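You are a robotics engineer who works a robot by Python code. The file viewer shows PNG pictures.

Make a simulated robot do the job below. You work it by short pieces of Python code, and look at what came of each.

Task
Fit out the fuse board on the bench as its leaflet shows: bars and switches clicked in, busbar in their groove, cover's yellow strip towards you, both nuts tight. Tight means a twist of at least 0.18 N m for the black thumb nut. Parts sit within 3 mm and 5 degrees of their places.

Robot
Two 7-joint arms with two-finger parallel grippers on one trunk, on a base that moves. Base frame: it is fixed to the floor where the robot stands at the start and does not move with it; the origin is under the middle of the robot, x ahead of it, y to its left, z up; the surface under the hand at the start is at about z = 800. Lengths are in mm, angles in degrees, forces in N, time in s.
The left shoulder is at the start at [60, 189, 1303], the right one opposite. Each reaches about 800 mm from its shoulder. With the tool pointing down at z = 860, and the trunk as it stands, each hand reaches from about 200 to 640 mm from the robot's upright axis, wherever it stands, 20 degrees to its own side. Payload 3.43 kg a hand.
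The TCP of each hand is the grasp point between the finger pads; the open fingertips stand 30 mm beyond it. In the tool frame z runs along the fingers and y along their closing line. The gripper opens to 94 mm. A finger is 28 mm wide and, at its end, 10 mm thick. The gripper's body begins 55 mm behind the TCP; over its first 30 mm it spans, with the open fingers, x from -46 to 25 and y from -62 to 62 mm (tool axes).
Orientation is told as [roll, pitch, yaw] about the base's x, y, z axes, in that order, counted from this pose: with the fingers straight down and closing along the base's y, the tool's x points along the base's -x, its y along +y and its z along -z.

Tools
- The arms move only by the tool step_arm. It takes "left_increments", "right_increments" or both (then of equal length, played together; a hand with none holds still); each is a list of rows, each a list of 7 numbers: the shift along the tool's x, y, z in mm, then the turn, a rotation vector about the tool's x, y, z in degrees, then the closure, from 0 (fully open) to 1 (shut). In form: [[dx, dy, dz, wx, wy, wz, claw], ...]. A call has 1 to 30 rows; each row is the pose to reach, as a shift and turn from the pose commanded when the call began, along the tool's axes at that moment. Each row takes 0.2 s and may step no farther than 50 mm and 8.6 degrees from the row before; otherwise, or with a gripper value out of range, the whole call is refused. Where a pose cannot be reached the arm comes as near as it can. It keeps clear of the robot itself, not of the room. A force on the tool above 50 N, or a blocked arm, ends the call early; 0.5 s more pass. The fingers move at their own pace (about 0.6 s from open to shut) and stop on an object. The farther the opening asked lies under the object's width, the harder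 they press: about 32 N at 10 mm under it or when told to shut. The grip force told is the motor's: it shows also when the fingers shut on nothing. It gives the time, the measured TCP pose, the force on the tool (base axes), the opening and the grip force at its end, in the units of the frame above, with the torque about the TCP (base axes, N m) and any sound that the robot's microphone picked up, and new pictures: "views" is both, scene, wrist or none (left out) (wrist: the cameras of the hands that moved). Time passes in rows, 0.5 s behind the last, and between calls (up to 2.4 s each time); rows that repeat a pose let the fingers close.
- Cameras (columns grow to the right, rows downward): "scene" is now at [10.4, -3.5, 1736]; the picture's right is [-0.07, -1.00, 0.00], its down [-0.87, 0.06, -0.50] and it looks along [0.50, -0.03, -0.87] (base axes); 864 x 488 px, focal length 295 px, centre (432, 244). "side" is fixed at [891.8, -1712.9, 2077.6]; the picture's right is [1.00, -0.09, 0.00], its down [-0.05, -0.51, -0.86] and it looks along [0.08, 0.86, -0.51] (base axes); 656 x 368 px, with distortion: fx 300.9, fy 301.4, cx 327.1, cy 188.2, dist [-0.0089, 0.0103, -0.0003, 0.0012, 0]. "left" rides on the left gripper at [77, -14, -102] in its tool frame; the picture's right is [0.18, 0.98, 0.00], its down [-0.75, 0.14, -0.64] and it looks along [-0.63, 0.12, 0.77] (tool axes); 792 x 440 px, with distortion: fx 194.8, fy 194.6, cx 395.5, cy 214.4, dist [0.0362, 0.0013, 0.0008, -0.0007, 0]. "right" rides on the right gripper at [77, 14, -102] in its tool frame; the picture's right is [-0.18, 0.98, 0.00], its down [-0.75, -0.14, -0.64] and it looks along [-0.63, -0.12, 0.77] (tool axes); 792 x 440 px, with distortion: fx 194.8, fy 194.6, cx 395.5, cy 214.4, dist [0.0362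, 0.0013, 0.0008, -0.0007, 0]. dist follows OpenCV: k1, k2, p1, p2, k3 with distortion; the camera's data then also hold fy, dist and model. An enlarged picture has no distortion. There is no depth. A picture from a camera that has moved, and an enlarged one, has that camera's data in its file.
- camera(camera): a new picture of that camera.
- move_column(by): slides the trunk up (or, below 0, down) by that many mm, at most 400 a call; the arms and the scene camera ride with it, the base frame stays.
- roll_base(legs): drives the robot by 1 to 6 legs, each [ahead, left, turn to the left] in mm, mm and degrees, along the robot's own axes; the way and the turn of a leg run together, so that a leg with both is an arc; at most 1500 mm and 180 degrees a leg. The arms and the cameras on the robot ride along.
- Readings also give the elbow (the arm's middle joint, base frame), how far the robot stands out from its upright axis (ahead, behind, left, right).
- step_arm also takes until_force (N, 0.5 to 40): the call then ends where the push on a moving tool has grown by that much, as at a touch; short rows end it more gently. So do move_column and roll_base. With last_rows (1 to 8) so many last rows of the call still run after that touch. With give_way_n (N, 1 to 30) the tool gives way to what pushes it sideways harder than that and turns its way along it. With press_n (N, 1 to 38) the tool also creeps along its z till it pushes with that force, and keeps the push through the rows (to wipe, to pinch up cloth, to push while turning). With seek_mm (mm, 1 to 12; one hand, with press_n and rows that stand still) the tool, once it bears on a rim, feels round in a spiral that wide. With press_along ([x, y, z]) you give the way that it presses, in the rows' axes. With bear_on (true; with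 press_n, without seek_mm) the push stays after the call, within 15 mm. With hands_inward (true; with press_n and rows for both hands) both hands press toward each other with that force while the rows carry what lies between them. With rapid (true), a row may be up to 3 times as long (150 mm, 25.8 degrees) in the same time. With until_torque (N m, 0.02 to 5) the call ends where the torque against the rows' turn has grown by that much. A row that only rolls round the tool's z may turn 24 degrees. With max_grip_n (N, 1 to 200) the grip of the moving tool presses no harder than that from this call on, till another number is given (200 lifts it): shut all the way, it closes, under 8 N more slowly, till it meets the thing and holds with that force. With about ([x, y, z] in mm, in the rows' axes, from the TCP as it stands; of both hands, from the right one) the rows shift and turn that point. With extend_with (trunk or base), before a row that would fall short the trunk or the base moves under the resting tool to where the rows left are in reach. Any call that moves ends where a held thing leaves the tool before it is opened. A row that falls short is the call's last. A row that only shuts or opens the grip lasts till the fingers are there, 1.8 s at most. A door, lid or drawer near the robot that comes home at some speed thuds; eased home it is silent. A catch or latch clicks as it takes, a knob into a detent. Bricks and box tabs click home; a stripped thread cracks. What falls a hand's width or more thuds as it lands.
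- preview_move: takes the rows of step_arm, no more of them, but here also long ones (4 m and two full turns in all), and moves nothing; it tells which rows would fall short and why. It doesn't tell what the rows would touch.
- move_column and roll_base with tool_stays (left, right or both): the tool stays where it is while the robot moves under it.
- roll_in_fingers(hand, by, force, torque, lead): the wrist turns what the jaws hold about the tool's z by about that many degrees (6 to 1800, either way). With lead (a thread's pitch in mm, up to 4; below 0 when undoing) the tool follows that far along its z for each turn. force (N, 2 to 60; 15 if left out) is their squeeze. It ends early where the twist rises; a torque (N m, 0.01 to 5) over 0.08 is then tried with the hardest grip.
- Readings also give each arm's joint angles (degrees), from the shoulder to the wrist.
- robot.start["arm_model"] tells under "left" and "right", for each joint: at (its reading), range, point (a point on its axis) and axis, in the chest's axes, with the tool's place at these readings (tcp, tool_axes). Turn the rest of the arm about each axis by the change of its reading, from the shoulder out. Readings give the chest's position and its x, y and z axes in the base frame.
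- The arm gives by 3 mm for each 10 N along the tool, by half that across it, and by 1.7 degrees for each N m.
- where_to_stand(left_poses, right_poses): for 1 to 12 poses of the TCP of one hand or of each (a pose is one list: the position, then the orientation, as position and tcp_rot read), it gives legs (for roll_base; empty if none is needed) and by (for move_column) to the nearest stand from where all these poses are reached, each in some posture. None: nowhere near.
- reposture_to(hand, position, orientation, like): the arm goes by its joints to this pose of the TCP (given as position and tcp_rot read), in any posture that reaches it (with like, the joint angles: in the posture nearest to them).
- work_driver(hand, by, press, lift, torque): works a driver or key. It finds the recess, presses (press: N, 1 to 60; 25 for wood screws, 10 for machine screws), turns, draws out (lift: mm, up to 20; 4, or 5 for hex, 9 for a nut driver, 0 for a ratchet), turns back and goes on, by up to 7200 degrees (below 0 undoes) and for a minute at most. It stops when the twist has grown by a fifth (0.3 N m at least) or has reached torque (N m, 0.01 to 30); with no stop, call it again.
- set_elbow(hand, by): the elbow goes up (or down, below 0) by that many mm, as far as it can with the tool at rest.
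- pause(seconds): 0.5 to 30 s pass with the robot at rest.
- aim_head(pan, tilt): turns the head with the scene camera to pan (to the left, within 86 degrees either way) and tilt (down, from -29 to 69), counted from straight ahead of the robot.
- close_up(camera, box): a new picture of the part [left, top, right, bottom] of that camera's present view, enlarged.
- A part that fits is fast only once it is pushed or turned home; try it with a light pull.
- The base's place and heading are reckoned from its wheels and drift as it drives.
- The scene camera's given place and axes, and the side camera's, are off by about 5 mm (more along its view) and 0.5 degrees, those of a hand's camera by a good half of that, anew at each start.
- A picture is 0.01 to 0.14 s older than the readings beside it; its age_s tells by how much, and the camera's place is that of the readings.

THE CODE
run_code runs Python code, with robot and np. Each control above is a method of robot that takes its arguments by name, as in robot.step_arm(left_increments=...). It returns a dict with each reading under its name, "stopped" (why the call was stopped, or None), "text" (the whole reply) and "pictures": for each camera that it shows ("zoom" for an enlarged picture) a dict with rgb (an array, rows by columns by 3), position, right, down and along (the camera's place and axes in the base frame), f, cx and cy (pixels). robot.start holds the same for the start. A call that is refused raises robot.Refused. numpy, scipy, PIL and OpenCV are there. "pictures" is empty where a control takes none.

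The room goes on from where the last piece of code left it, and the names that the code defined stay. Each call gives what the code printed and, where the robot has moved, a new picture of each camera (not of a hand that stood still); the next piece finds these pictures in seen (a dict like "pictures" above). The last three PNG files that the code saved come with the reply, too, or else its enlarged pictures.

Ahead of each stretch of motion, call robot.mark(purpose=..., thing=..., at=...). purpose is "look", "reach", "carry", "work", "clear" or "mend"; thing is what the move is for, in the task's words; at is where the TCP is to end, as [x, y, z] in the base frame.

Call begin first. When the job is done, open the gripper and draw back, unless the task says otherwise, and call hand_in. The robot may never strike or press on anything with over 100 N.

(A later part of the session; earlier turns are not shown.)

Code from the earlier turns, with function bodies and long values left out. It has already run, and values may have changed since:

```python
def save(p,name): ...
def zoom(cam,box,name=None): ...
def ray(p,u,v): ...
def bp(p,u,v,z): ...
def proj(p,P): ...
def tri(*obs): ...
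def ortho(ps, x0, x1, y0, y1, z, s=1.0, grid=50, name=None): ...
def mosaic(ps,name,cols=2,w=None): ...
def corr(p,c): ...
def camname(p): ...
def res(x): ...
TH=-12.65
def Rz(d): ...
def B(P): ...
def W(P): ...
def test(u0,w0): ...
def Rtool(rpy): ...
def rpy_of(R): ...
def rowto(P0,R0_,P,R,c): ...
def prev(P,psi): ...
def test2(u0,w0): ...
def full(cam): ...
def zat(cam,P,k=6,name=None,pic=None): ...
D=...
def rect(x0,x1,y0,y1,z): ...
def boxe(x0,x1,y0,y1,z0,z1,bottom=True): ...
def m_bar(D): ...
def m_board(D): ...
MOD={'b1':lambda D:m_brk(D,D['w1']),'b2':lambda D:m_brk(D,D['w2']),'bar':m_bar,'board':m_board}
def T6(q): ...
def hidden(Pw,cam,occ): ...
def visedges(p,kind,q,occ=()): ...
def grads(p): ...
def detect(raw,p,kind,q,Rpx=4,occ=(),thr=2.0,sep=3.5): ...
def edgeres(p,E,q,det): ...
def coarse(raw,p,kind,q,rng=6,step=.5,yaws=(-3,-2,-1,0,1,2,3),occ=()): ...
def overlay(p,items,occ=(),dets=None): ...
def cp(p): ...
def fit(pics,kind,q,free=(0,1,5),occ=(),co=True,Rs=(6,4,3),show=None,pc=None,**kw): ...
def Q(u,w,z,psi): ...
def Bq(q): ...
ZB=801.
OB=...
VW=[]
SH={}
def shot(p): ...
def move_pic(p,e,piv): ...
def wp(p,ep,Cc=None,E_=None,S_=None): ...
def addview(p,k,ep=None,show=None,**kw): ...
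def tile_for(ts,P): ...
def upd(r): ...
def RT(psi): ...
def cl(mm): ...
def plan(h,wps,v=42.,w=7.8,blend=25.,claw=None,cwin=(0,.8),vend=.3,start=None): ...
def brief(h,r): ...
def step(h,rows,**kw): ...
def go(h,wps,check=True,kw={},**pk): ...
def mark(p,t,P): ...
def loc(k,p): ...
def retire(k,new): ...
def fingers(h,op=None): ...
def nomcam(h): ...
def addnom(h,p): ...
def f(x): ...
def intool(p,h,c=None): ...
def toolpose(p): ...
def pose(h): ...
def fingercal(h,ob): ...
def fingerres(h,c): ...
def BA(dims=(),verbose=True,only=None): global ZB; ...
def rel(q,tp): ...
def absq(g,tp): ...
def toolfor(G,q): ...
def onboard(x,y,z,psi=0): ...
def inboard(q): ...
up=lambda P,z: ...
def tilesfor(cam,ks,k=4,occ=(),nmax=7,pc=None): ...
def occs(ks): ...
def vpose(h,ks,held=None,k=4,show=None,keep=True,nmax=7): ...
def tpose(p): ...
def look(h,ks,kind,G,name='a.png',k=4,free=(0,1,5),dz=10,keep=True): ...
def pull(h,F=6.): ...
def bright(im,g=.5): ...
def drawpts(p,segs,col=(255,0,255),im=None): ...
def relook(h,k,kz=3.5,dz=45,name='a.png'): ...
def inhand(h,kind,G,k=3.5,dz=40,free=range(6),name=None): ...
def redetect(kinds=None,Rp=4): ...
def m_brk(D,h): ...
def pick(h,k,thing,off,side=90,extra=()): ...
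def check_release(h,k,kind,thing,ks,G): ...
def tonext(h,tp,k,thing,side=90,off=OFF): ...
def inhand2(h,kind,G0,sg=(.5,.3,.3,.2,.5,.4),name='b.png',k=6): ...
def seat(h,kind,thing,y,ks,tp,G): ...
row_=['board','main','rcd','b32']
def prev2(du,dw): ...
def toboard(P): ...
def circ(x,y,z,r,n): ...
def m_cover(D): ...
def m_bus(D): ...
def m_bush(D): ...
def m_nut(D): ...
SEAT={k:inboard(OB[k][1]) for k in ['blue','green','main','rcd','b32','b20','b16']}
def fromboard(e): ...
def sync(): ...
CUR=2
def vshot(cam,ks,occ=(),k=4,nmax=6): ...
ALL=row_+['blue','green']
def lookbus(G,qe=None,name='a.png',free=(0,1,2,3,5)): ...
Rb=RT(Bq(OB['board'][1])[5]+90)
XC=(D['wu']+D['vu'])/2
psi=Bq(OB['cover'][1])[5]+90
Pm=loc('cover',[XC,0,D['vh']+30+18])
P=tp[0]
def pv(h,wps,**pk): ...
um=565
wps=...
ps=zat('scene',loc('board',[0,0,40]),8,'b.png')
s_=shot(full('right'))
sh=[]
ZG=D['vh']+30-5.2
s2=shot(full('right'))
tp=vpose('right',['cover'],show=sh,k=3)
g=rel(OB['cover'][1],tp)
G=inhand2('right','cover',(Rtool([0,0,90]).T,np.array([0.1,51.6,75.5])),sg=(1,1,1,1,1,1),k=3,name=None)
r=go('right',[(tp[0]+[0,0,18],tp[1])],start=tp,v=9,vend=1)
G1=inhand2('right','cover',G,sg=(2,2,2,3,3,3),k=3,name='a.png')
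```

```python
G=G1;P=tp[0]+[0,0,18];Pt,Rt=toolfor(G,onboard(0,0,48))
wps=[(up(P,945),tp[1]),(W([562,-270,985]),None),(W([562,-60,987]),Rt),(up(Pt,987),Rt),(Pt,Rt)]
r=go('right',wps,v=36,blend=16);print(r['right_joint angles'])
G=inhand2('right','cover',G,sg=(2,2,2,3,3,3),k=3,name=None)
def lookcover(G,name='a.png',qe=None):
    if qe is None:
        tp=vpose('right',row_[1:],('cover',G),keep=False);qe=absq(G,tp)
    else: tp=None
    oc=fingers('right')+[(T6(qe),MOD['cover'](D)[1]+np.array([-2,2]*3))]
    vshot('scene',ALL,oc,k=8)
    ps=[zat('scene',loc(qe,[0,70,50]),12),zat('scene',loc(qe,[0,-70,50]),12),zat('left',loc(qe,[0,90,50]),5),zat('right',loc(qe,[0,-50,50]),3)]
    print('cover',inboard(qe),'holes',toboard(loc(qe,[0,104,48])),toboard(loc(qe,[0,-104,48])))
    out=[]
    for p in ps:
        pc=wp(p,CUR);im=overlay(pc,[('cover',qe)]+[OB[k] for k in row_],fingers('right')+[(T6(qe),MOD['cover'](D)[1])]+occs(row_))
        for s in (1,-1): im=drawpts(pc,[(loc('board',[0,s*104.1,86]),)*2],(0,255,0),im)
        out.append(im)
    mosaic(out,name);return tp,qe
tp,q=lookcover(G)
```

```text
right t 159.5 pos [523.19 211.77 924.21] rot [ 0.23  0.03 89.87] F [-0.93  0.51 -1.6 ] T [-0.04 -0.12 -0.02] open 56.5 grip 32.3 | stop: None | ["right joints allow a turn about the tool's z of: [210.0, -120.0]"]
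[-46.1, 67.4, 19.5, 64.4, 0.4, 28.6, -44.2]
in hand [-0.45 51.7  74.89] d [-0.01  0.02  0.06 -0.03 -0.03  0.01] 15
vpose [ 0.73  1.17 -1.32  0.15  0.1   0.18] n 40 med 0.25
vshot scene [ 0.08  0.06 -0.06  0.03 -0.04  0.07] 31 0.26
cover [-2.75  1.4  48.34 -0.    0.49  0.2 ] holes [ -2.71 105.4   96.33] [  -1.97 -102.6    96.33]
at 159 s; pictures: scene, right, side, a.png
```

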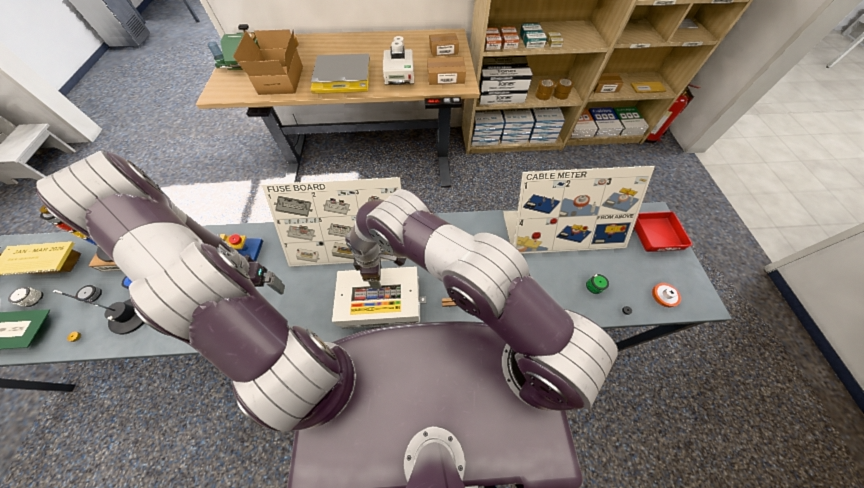

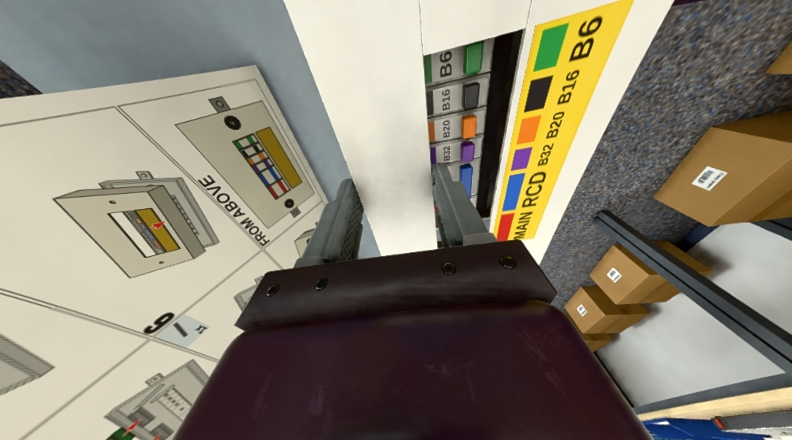

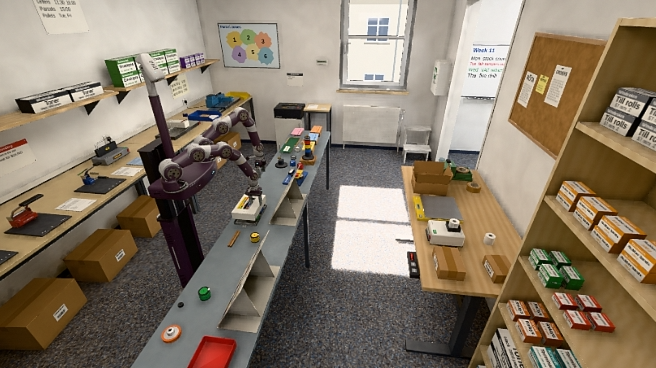

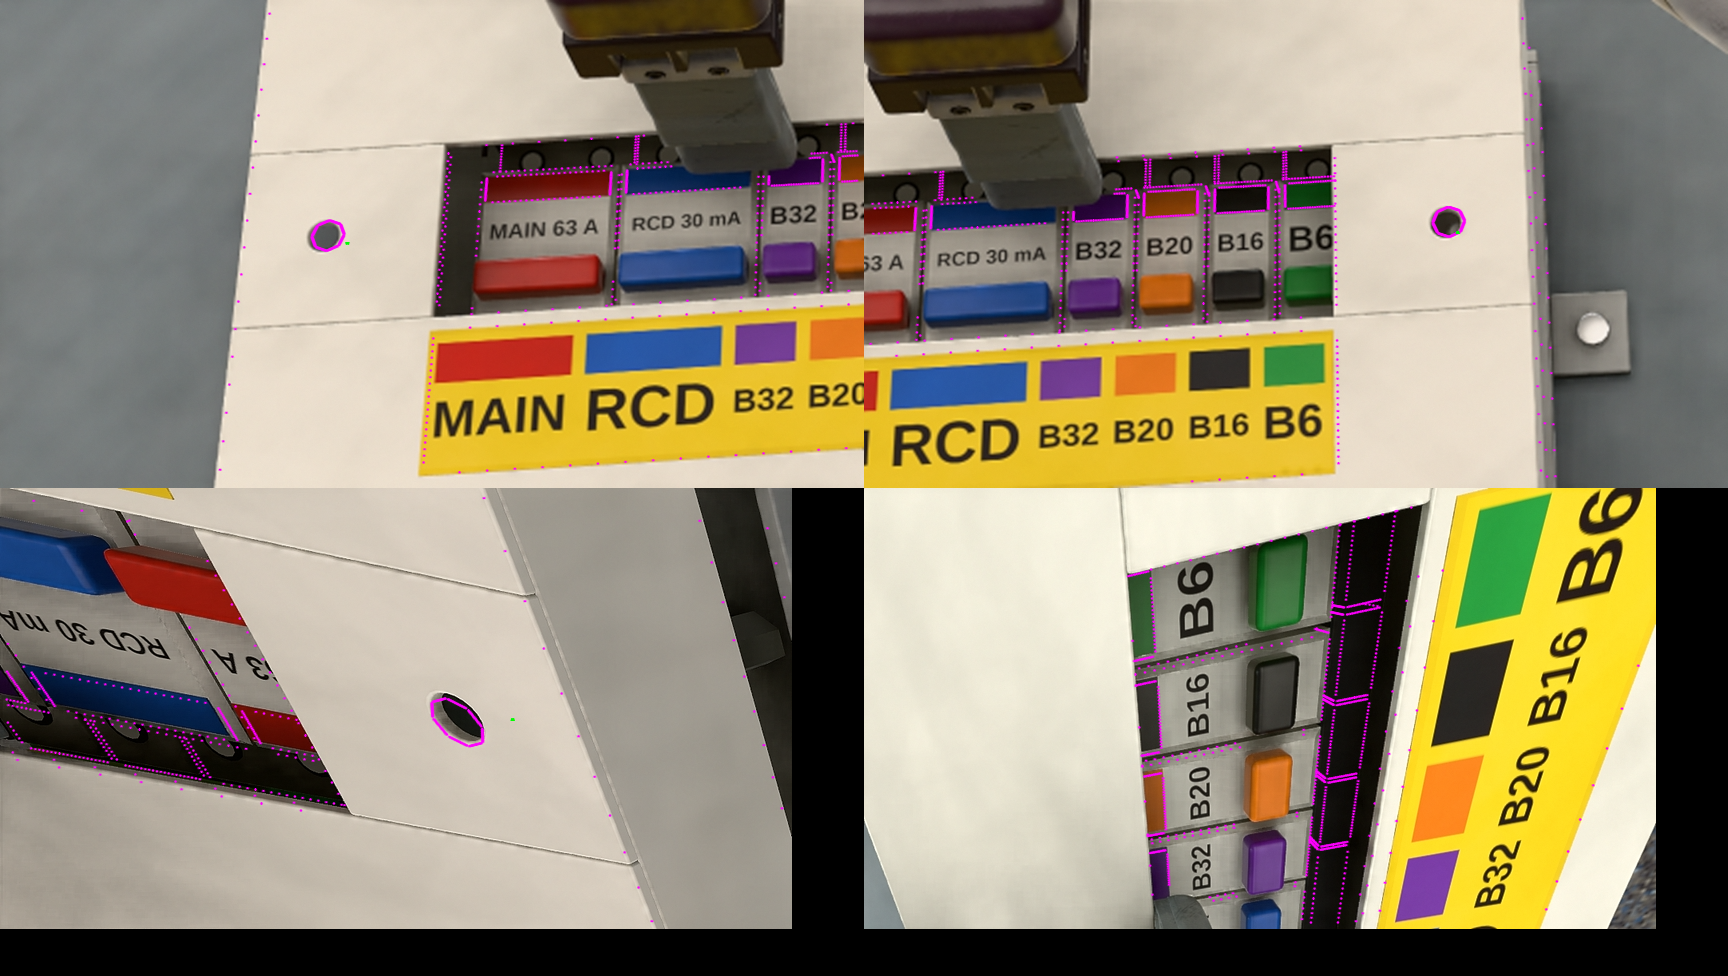

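```python
r=go('right',[toolfor(G,onboard(0.1,-.3,40.3))],start=tp,v=5,vend=.6)
def lookcover(G,name='a.png'):
    tp=vpose('right',row_[1:]+['bus'],('cover',G),keep=False,k=5);qe=absq(G,tp)
    ps=[zat('scene',loc(qe,[0,104,50]),40),zat('scene',loc(qe,[0,-104,50]),40),zat('left',loc(qe,[0,104,50]),10),zat('right',loc(qe,[0,-50,50]),3)]
    print('cover',inboard(qe),'holes',toboard(loc(qe,[0,104,48])),toboard(loc(qe,[0,-104,48])))
    out=[p['rgb'] for p in ps[:3]]+[overlay(wp(ps[3],CUR),[('cover',qe)]+[OB[k] for k in row_+['bus']],fingers('right')+[(T6(qe),MOD['cover'](D)[1])]+occs(row_+['bus']))]
    mosaic(out,name);return tp,qe,ps
tp,q,ps=lookcover(G)
```

```text
right t 160.5 pos [526.81 209.6  916.34] rot [-0.29  0.17 89.78] F [ 0.11 -0.49 -2.5 ] T [ 0.01 -0.16 -0.03] open 56.5 grip 31.6 | stop: None | ["right joints allow a turn about the tool's z of: [210.0, -120.0]"]
vpose [ 0.27  2.2  -0.65 -0.11 -0.03  0.32] n 48 med 0.34
cover [ 1.25 -0.72 40.25 -0.37 -0.22  0.25] holes [  0.61 103.58  87.58] [   1.52 -104.41   88.91]
at 160 s; pictures: scene, right, side, a.png
```

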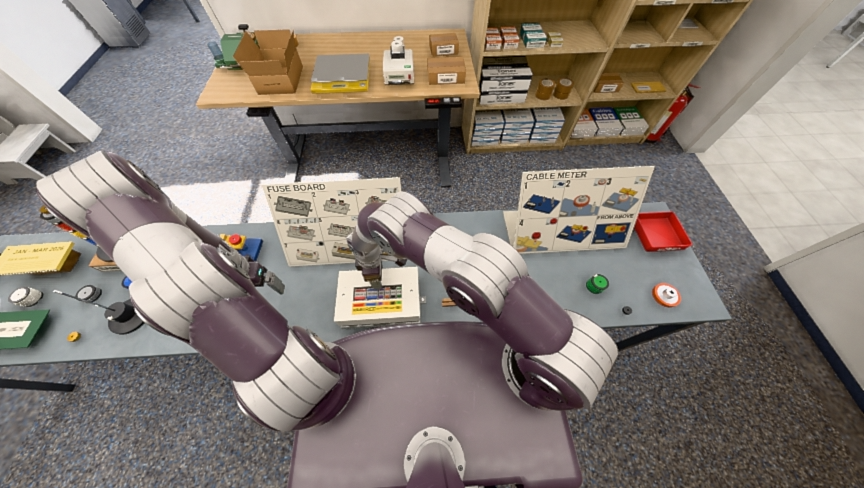

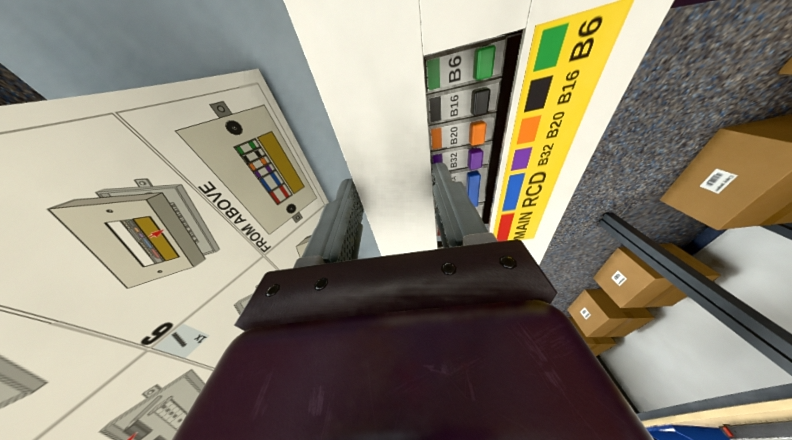

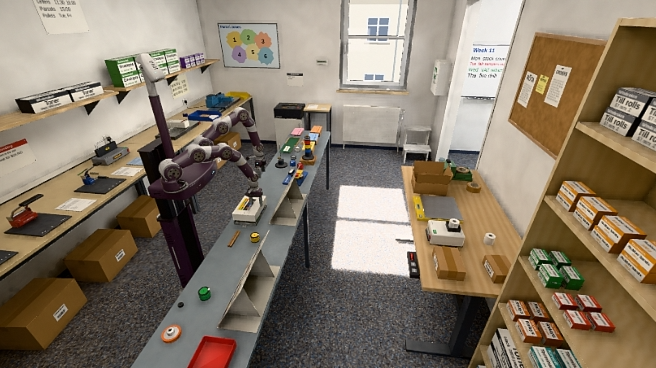

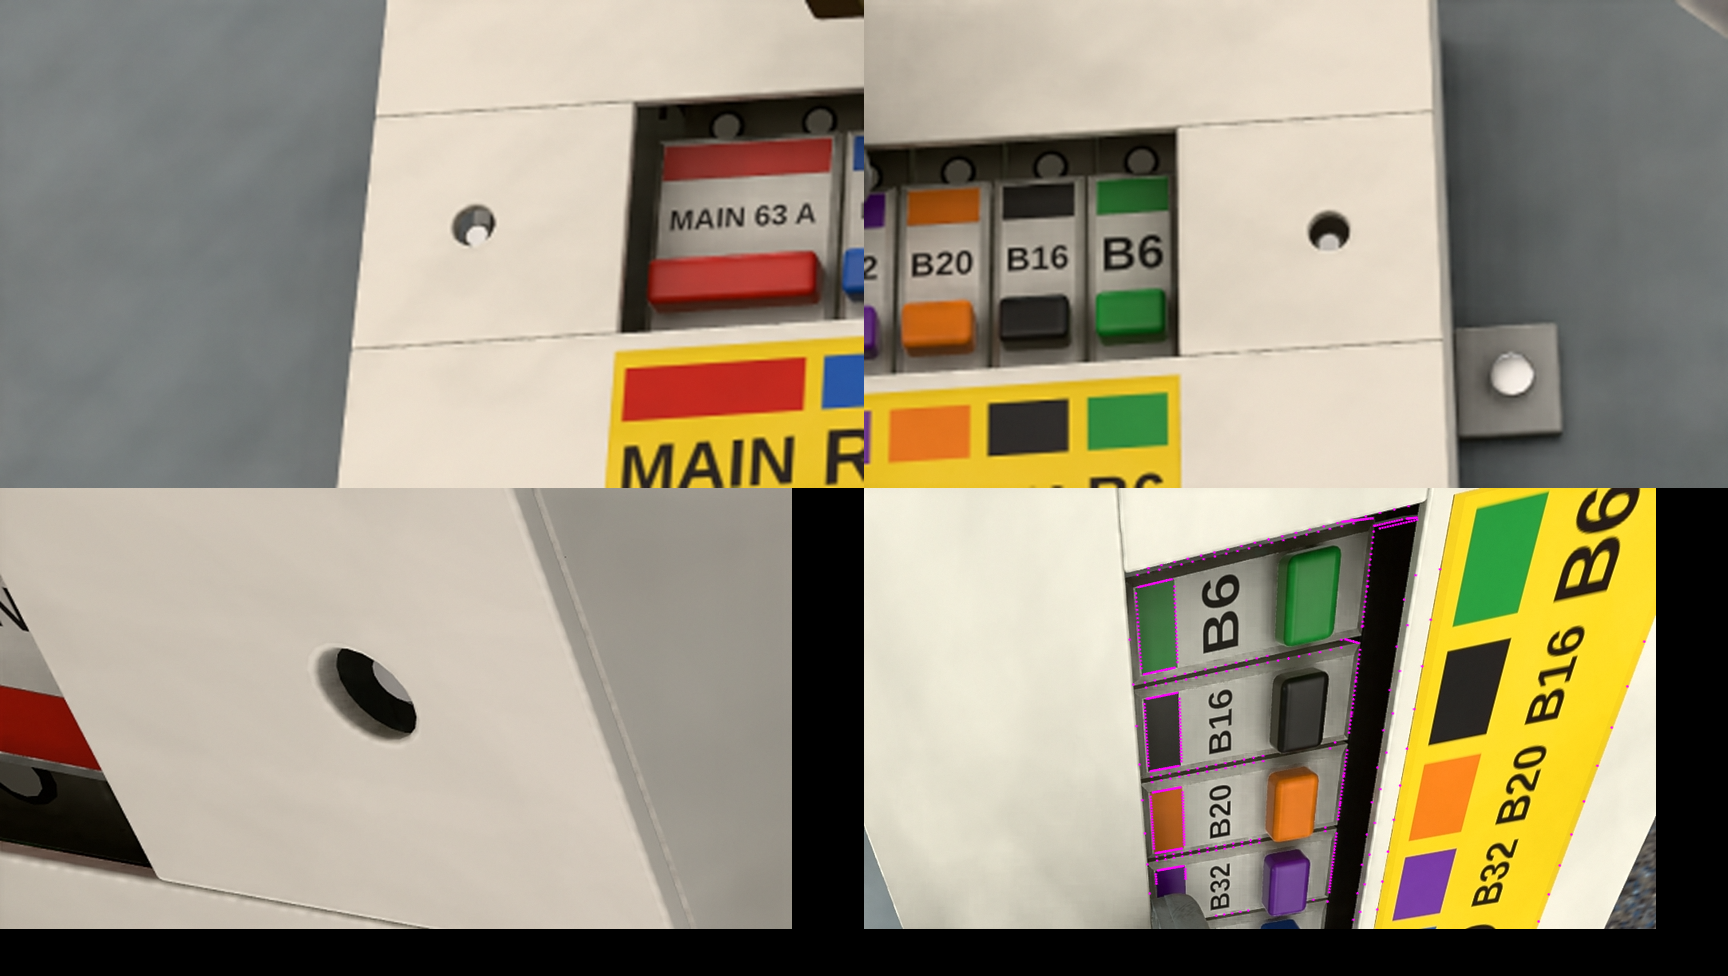

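```python
dl=toboard(bp(cp(ps[0]),473.5,225.5,ZB+90.5))-toboard(bp(cp(ps[0]),477,236,ZB+86))
dr=toboard(bp(cp(ps[1]),465,231,ZB+91.4))-toboard(bp(cp(ps[1]),465,244.5,ZB+86));print(dl,dr)
hl=(dl[:2]+toboard(loc(q,[0,104.1,50]))[:2]-[0,104.1])/2;hr=(dr[:2]+toboard(loc(q,[0,-104.1,50]))[:2]-[0,-104.1])/2;print(hl,hr)
e=inboard(q);c=toboard(loc(q,[0,0,50]));e[:2]+=(hl+hr)/2-c[:2];e[5]=np.degrees((hr[0]-hl[0])/208);e[3]*=.7;print(e)
Gc=rel(fromboard(e),tp)
assert np.abs(np.r_[dl[:2]-hl,dr[:2]-hr]).max()<.6
r=go('right',[toolfor(Gc,onboard(0.1,0,39.3)),toolfor(Gc,onboard(0.1,0,30.3))],start=tp,v=2,blend=.5,vend=1,kw=dict(until_force=3))
tp,q,ps=lookcover(G);print('fingertip',toboard(tp[0]+tp[1]@[0,32,30]))
```

```text
[ 0.44 -0.46  4.5 ] [ 0.68 -0.35  5.4 ]
[ 0.52 -0.43] [ 1.09 -0.38]
[ 1.   -0.72 40.25 -0.26 -0.22  0.16]
right t 162.4 pos [525.3  210.04 906.2 ] rot [-0.05 -0.29 89.9 ] F [-0.54  0.6  -2.6 ] T [ 0.   -0.14 -0.02] open 56.5 grip 32.0 | stop: None | ["right joints allow a turn about the tool's z of: [210.0, -120.0]"]
vpose [ 0.72  1.4  -0.84 -0.09 -0.07  0.25] n 24 med 0.42
cover [ 0.21 -0.35 30.15  0.12 -0.01  0.31] holes [ -0.36 103.54  78.37] [   0.76 -104.45   77.93]
fingertip [19.8  -0.83 75.08]
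at 162 s; pictures: scene, right, side, a.png
```

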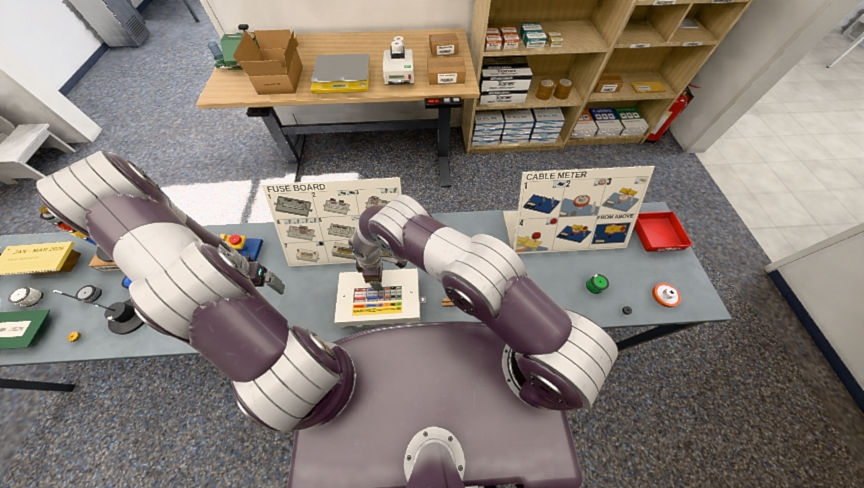

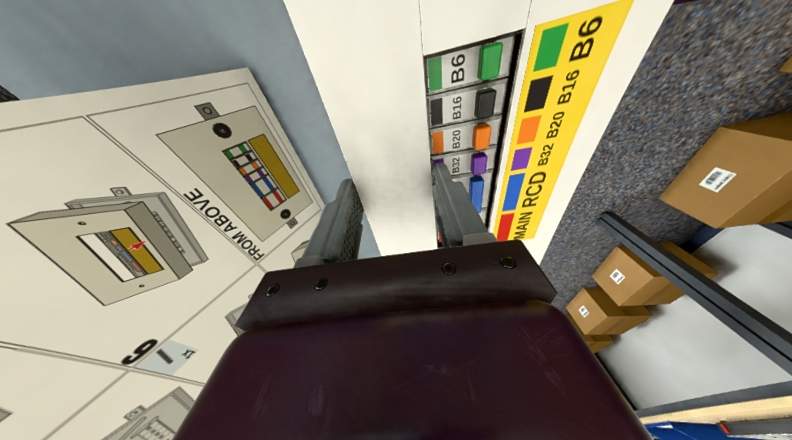

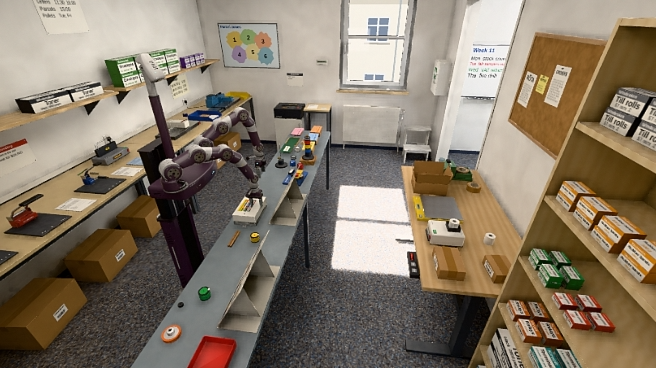

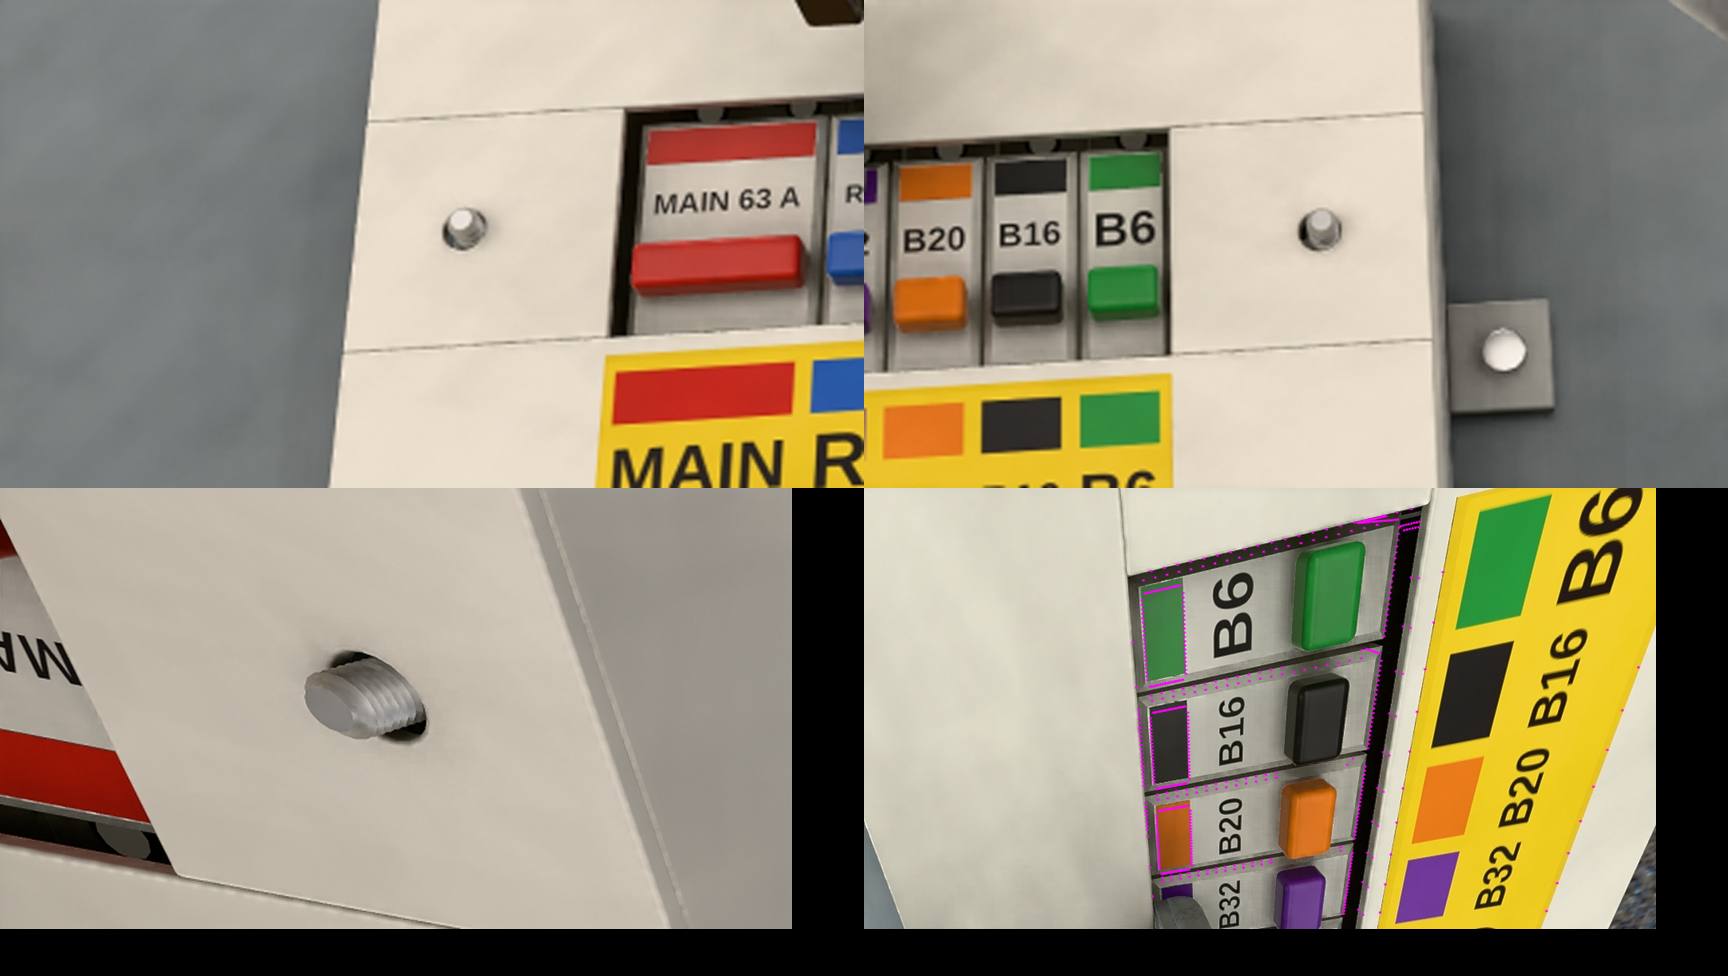

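```python
mark('clear','cover',up(tp[0],950))
r=step('right',[[0,0,0.4,0,0,0,cl(64)]])
q=onboard(0,0,19.)
ps=[zat('scene',loc(q,[0,0,30]),8),zat('left',loc(q,[0,104,30]),4),zat('right',loc(q,[0,-50,50]),3),zat('side',loc(q,[0,-60,20]),12)]
mosaic(ps,'a.png')
tp=vpose('right',row_[1:],keep=False,k=5)
Gs=inhand2('right','cover',rel(q,tp),sg=(3,3,3,3,3,3),k=3,name='b.png');print(inboard(absq(Gs,tp)))
```

```text
right t 162.9 pos [525.09 210.31 906.42] rot [-0.04 -0.23 89.9 ] F [ 0.29 -0.86 -0.4 ] T [-0.02  0.01 -0.02] open 64.6 grip 0.1 | stop: None | ["right joints allow a turn about the tool's z of: [210.0, -120.0]"]
vpose [ 1.11  2.15 -0.81 -0.02  0.03  0.08] n 71 med 0.48
in hand [-0.3  50.76 85.25] d [-1.06 -1.06 -1.16 -0.01  0.1  -0.17] 13
[ 1.05  0.8  20.17 -0.1   0.01  0.17]
at 163 s; pictures: scene, right, side, a.png, b.png
```

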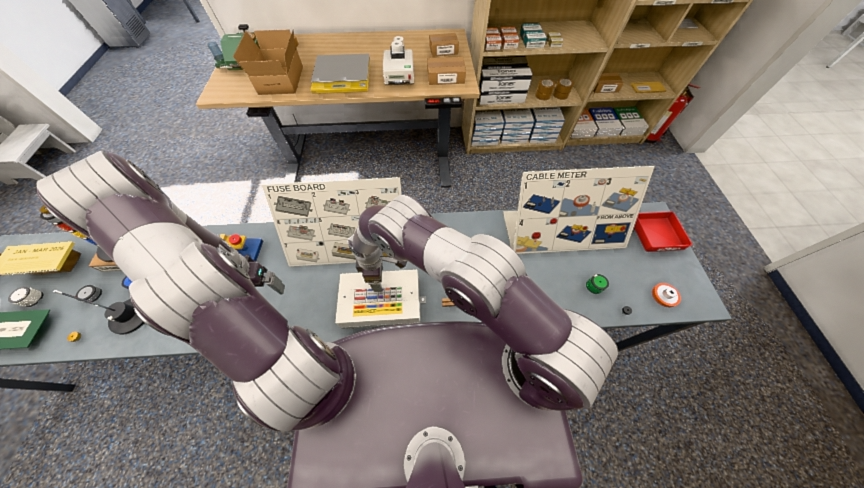

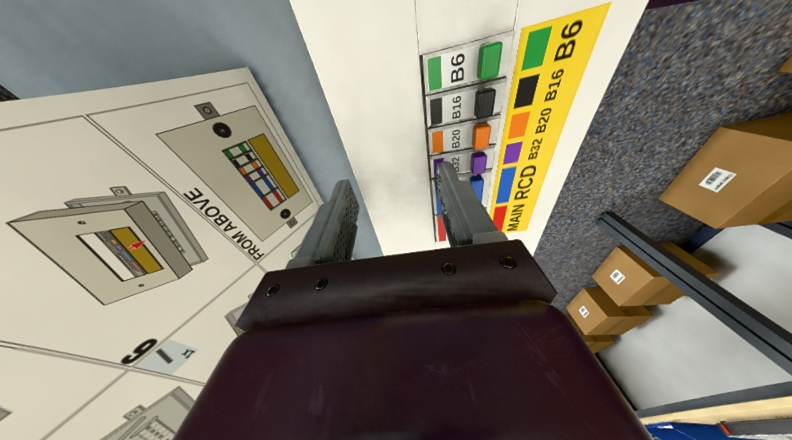

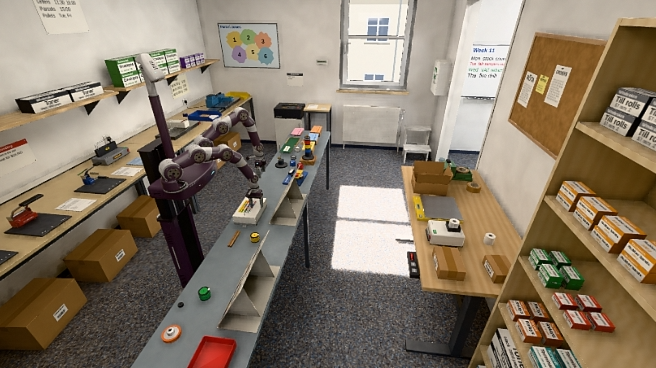

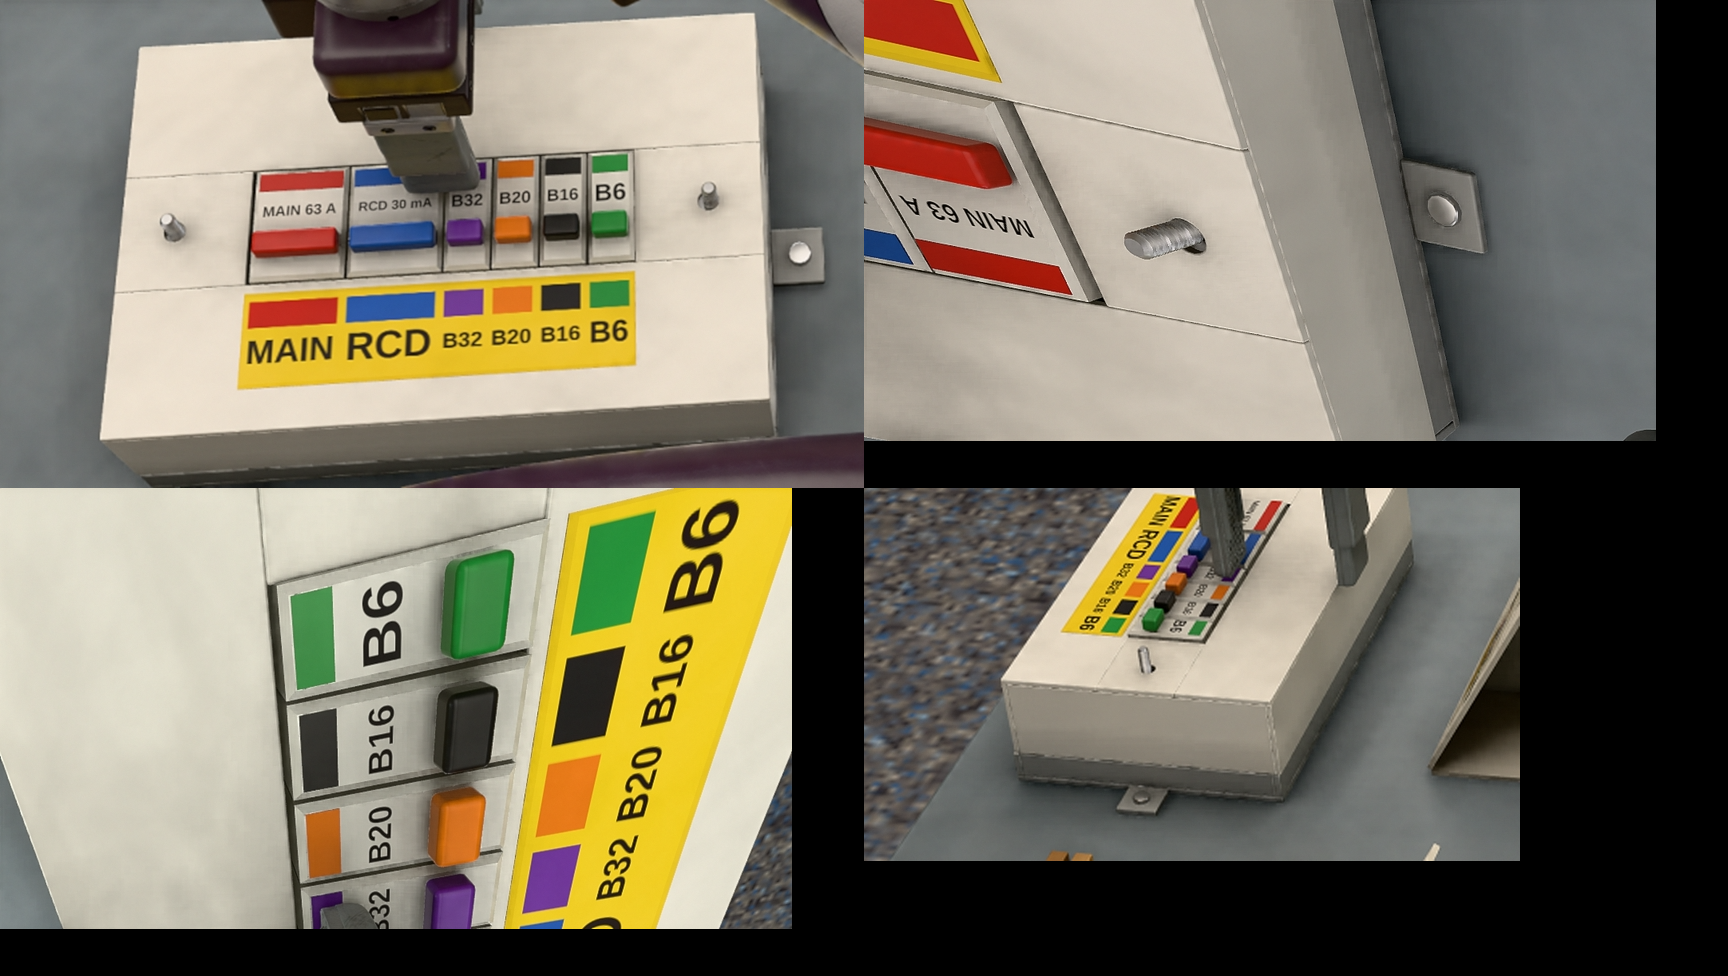

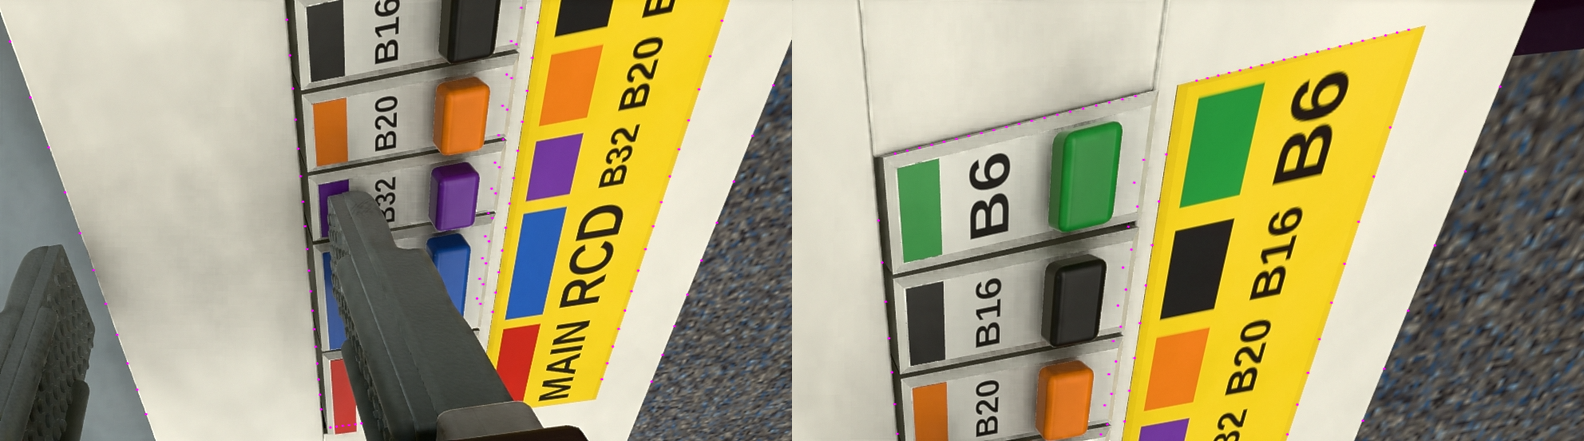

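```python
OB['cover']=('cover',onboard(0.8,0.7,19.6,.1));SEAT['cover']=inboard(OB['cover'][1])
P=tp[0];Pm=loc('nutA',[0,0,62]);ZN=35.5
mark('reach','thumb nut',loc('nutA',[0,0,ZN]))
r=go('right',[(up(P,940),tp[1]),(up(P*.88+Pm*.12,948),None),(up(Pm*.9+P*.1,915),RT(55)),(Pm,RT(50))],start=tp,claw=cl(44),cwin=(.3,.8),blend=20)
pn=zat('right',loc('nutA',[0,0,10]),6);sh=[];qn,i=fit(pn,*OB['nutA'],show=sh,occ=fingers('right'),yaws=(0,));print(Bq(qn),Bq(OB['nutA'][1]),i)
# cover height from scene + left, against the switches and the base's rim
vshot('scene',row_,occs(['cover']),k=8);vshot('left',row_,occs(['cover']))
ts=tilesfor('scene',['cover'],8,occs(row_),3)+tilesfor('left',['cover'],4,occs(row_),5)
qc,i=fit(ts,*OB['cover'],pc=[wp(t,CUR) for t in ts],free=range(6),co=False,occ=occs(row_),show=sh);print(inboard(qc),i);mosaic(sh[:6],'a.png')
```

```text
right t 165.9 pos [ 656.71 -187.64  862.2 ] rot [-0.03 -0.07 49.68] F [ 0.55 -0.18 -0.1 ] T [ 0.   -0.05  0.02] open 45.2 grip 0.0 | stop: None | ["right joints allow a turn about the tool's z of: [230.0, -110.0]"]
[ 659.4  -185.2   800.13    0.      0.      0.12] [ 660.29 -184.19  800.13    0.      0.     -0.08] (31, 0.15)
vshot scene [ 0.51  0.12 -0.29  0.04 -0.04  0.05] 36 0.43
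vshot left [ 0.63  0.59 -0.11 -0.03  0.03  0.16] 48 0.23
[ 0.63  1.33 19.55  0.02  0.16  0.1 ] (44, 0.38)
at 166 s; pictures: scene, right, side, a.png
```

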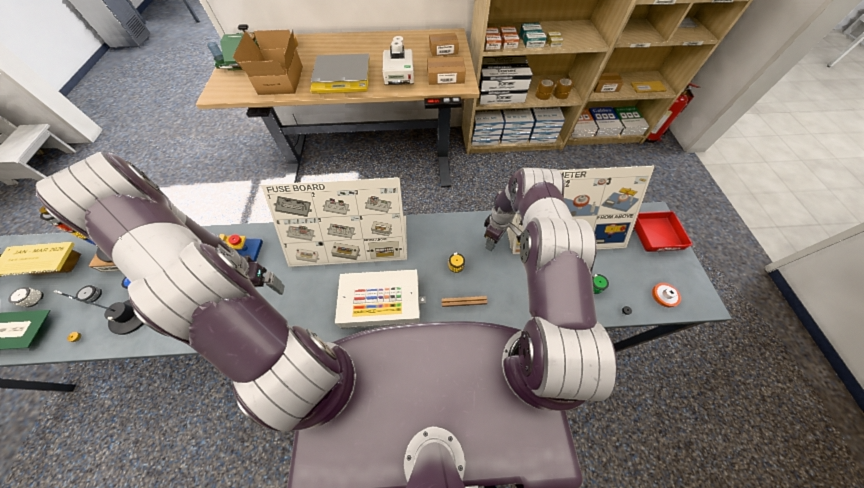

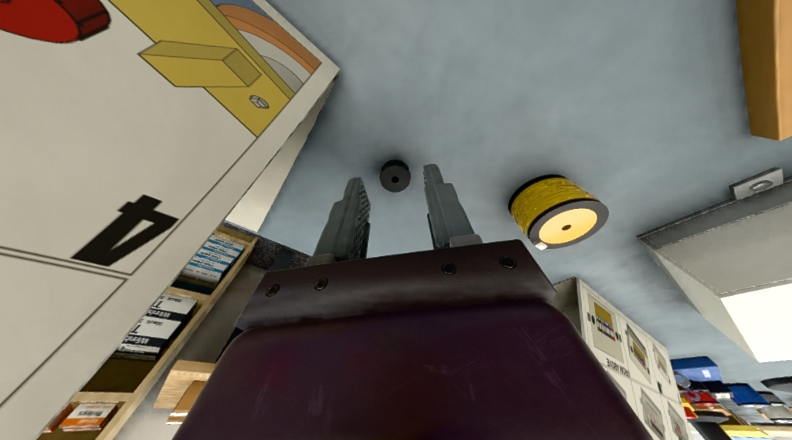

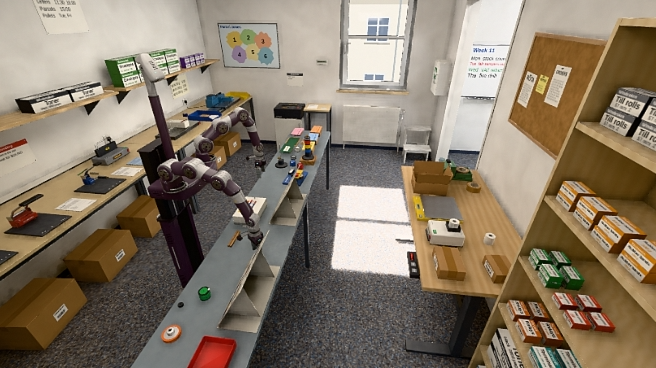

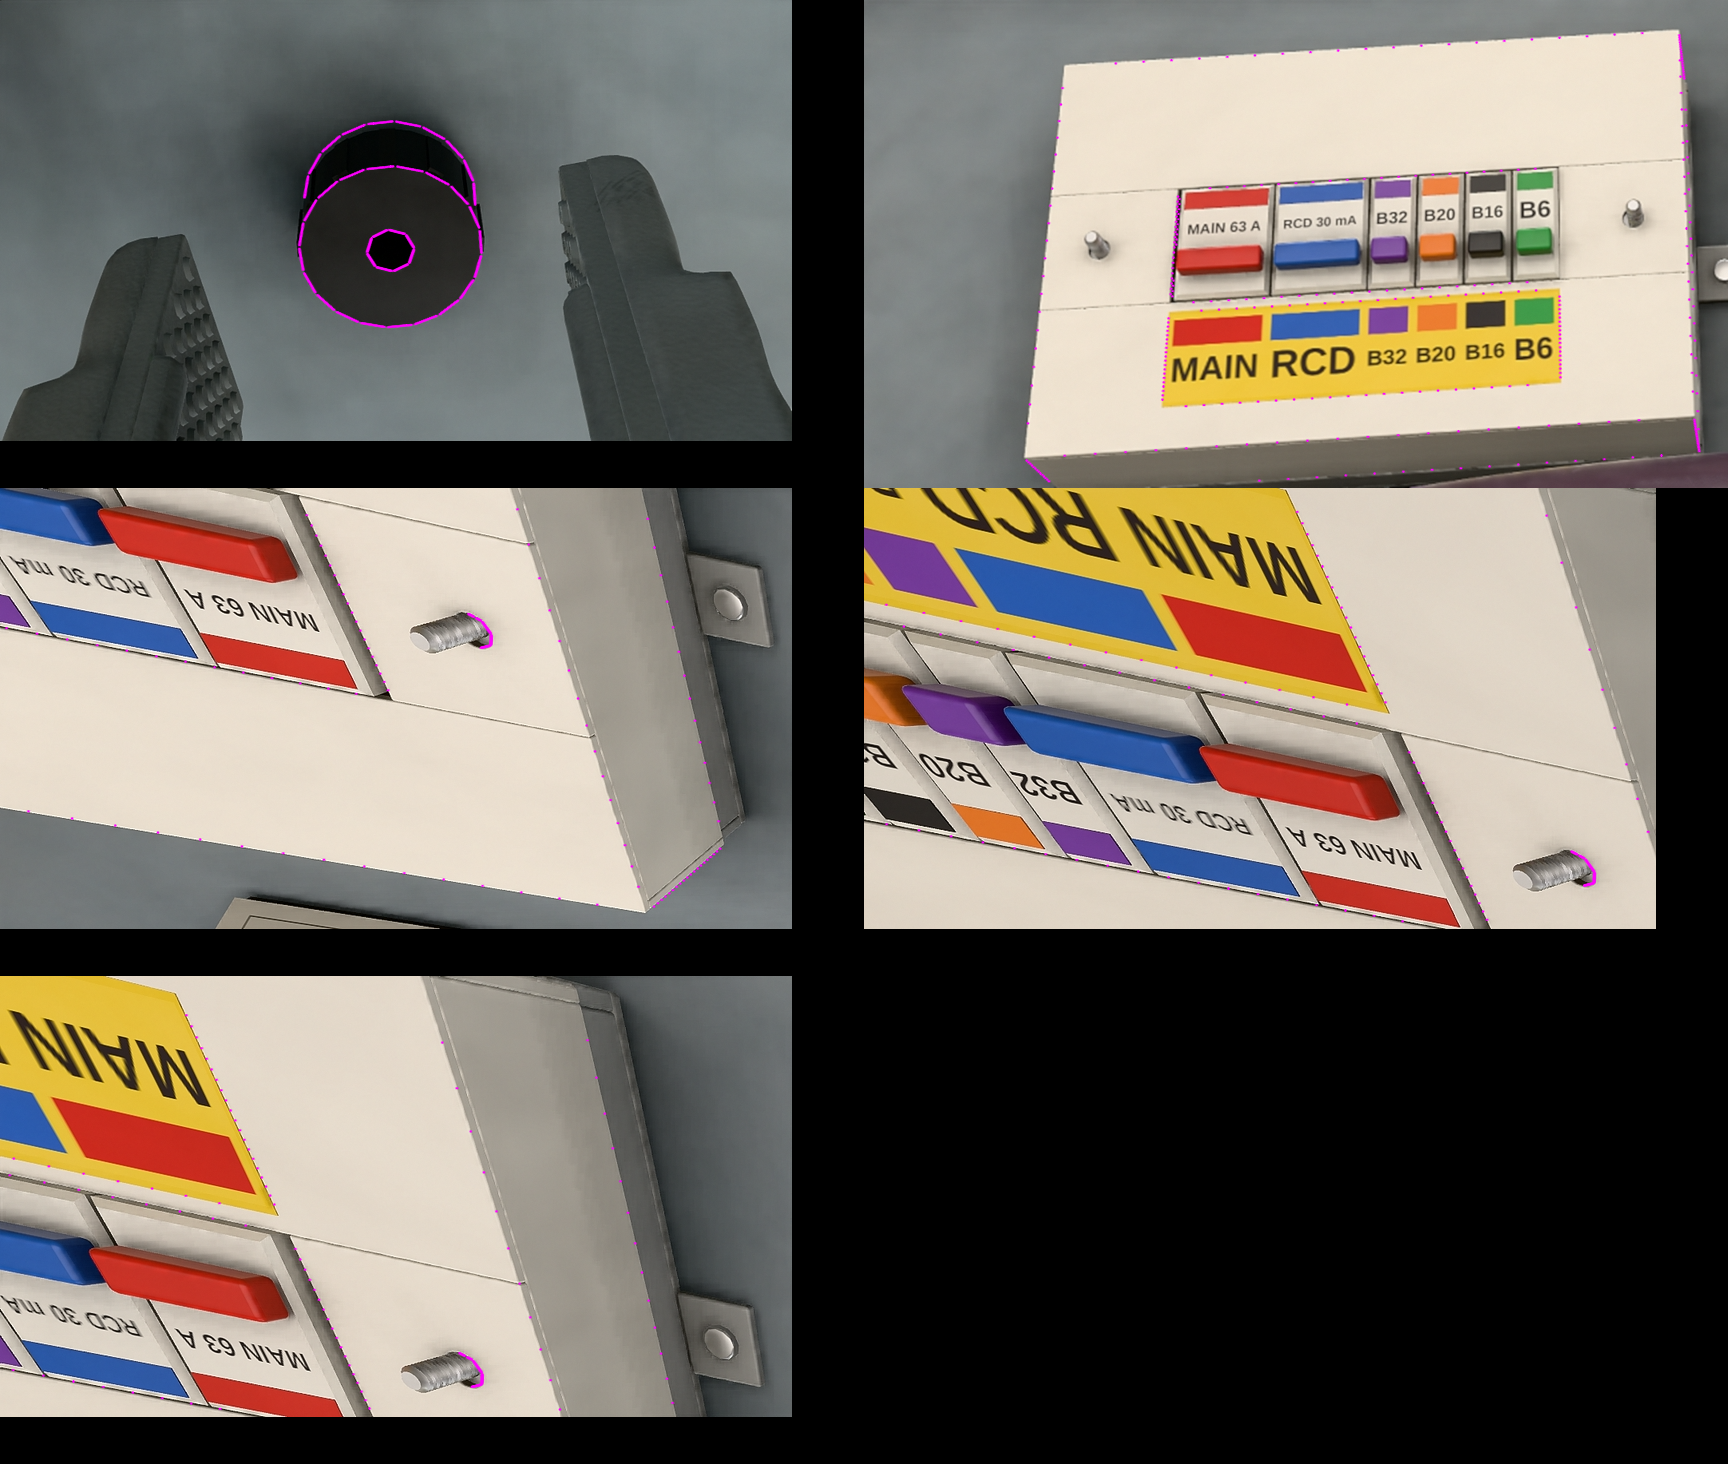

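```python
OB['cover']=('cover',onboard(0.7,0.9,19.6,.1));SEAT['cover']=inboard(OB['cover'][1])
def picknut(k,psi):
    pn=zat('right',loc(k,[0,0,10]),6);qn,i=fit(pn,*OB[k],occ=fingers('right'),yaws=(0,));qn,i=fit(pn,'nut',qn,occ=fingers('right'),free=(0,1,2),co=False)
    qn[2]=(qn[2]+ZB)/2;qn,i=fit(pn,'nut',qn,occ=fingers('right'),free=(0,1),co=False);print(Bq(qn),i)
    mark('reach','thumb nut',loc(qn,[0,0,ZN]))
    r=go('right',[(loc(qn,[0,0,52]),RT(psi)),(loc(qn,[0,0,ZN]),RT(psi))],claw=cl(35),v=18,blend=5)
    pn=zat('right',loc(qn,[0,0,10]),6);sh=[];qn,i=fit(pn,'nut',qn,occ=fingers('right'),yaws=(0,),rng=3);qn,i=fit(pn,'nut',qn,occ=fingers('right'),free=(0,1,2),co=False,show=sh)
    g=rel(qn,toolpose(pn));print(g[1],i);save(sh[0],'c.png');assert np.abs(g[1]-[0,0,ZN]).max()<2.5
    d=[float(x) for x in g[1]-[0,0,ZN]]
    r=step('right',[d+[0,0,0,cl(31)],d+[0,0,0,1.0]]);assert 24<r['right_opening']<28
    G=inhand2('right','nut',(Rtool([0,0,0]).T,np.array([0,0,ZN])),sg=(1,.3,1,.2,.3,.01),name='b.png');retire(k,k+'0');return G
G=picknut('nutA',50)
```

```text
[ 659.34 -185.24  800.26    0.      0.      0.26] (31, 0.19)
right t 166.9 pos [ 658.59 -185.13  834.53] rot [-0.21  0.09 50.14] F [-1.14  0.97  0.8 ] T [-0.02 -0.03 -0.01] open 36.1 grip 0.0 | stop: None | ["right joints allow a turn about the tool's z of: [230.0, -110.0]"]
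[ 0.54 -0.26 34.22] (32, 0.2)
right t 167.6 pos [ 659.71 -184.75  837.12] rot [-0.19  0.09 50.13] F [-0.12 -0.85  0.3 ] T [-0.03  0.03  0.  ] open 25.0 grip 32.1 | stop: None | ["right joints allow a turn about the tool's z of: [230.0, -110.0]"]
in hand [ 0.   0.  35.5] d [0. 0. 0. 0. 0. 0.] 0
Traceback (most recent call last):
  File "code80", line 13, in <module>
    G=picknut('nutA',50)
  File "code80", line 12, in picknut
    G=inhand2('right','nut',(Rtool([0,0,0]).T,np.array([0,0,ZN])),sg=(1,.3,1,.2,.3,.01),name='b.png');retire(k,k+'0');return G
  File "code49", line 15, in inhand2
    if name: mosaic([overlay(p,[(kind,absq(GG(x),tp))],occ) for p in ps[:4]],name)
             ~~~~~~^^^^^^^^^^^^^^^^^^^^^^^^^^^^^^^^^^^^^^^^^^^^^^^^^^^^^^^^^^^^^^^
  File "code10", line 4, in mosaic
    H=max(i.shape[0] for i in ims);W=max(i.shape[1] for i in ims)
ValueError: max() iterable argument is empty
at 168 s; pictures: scene, right, side, c.png
```

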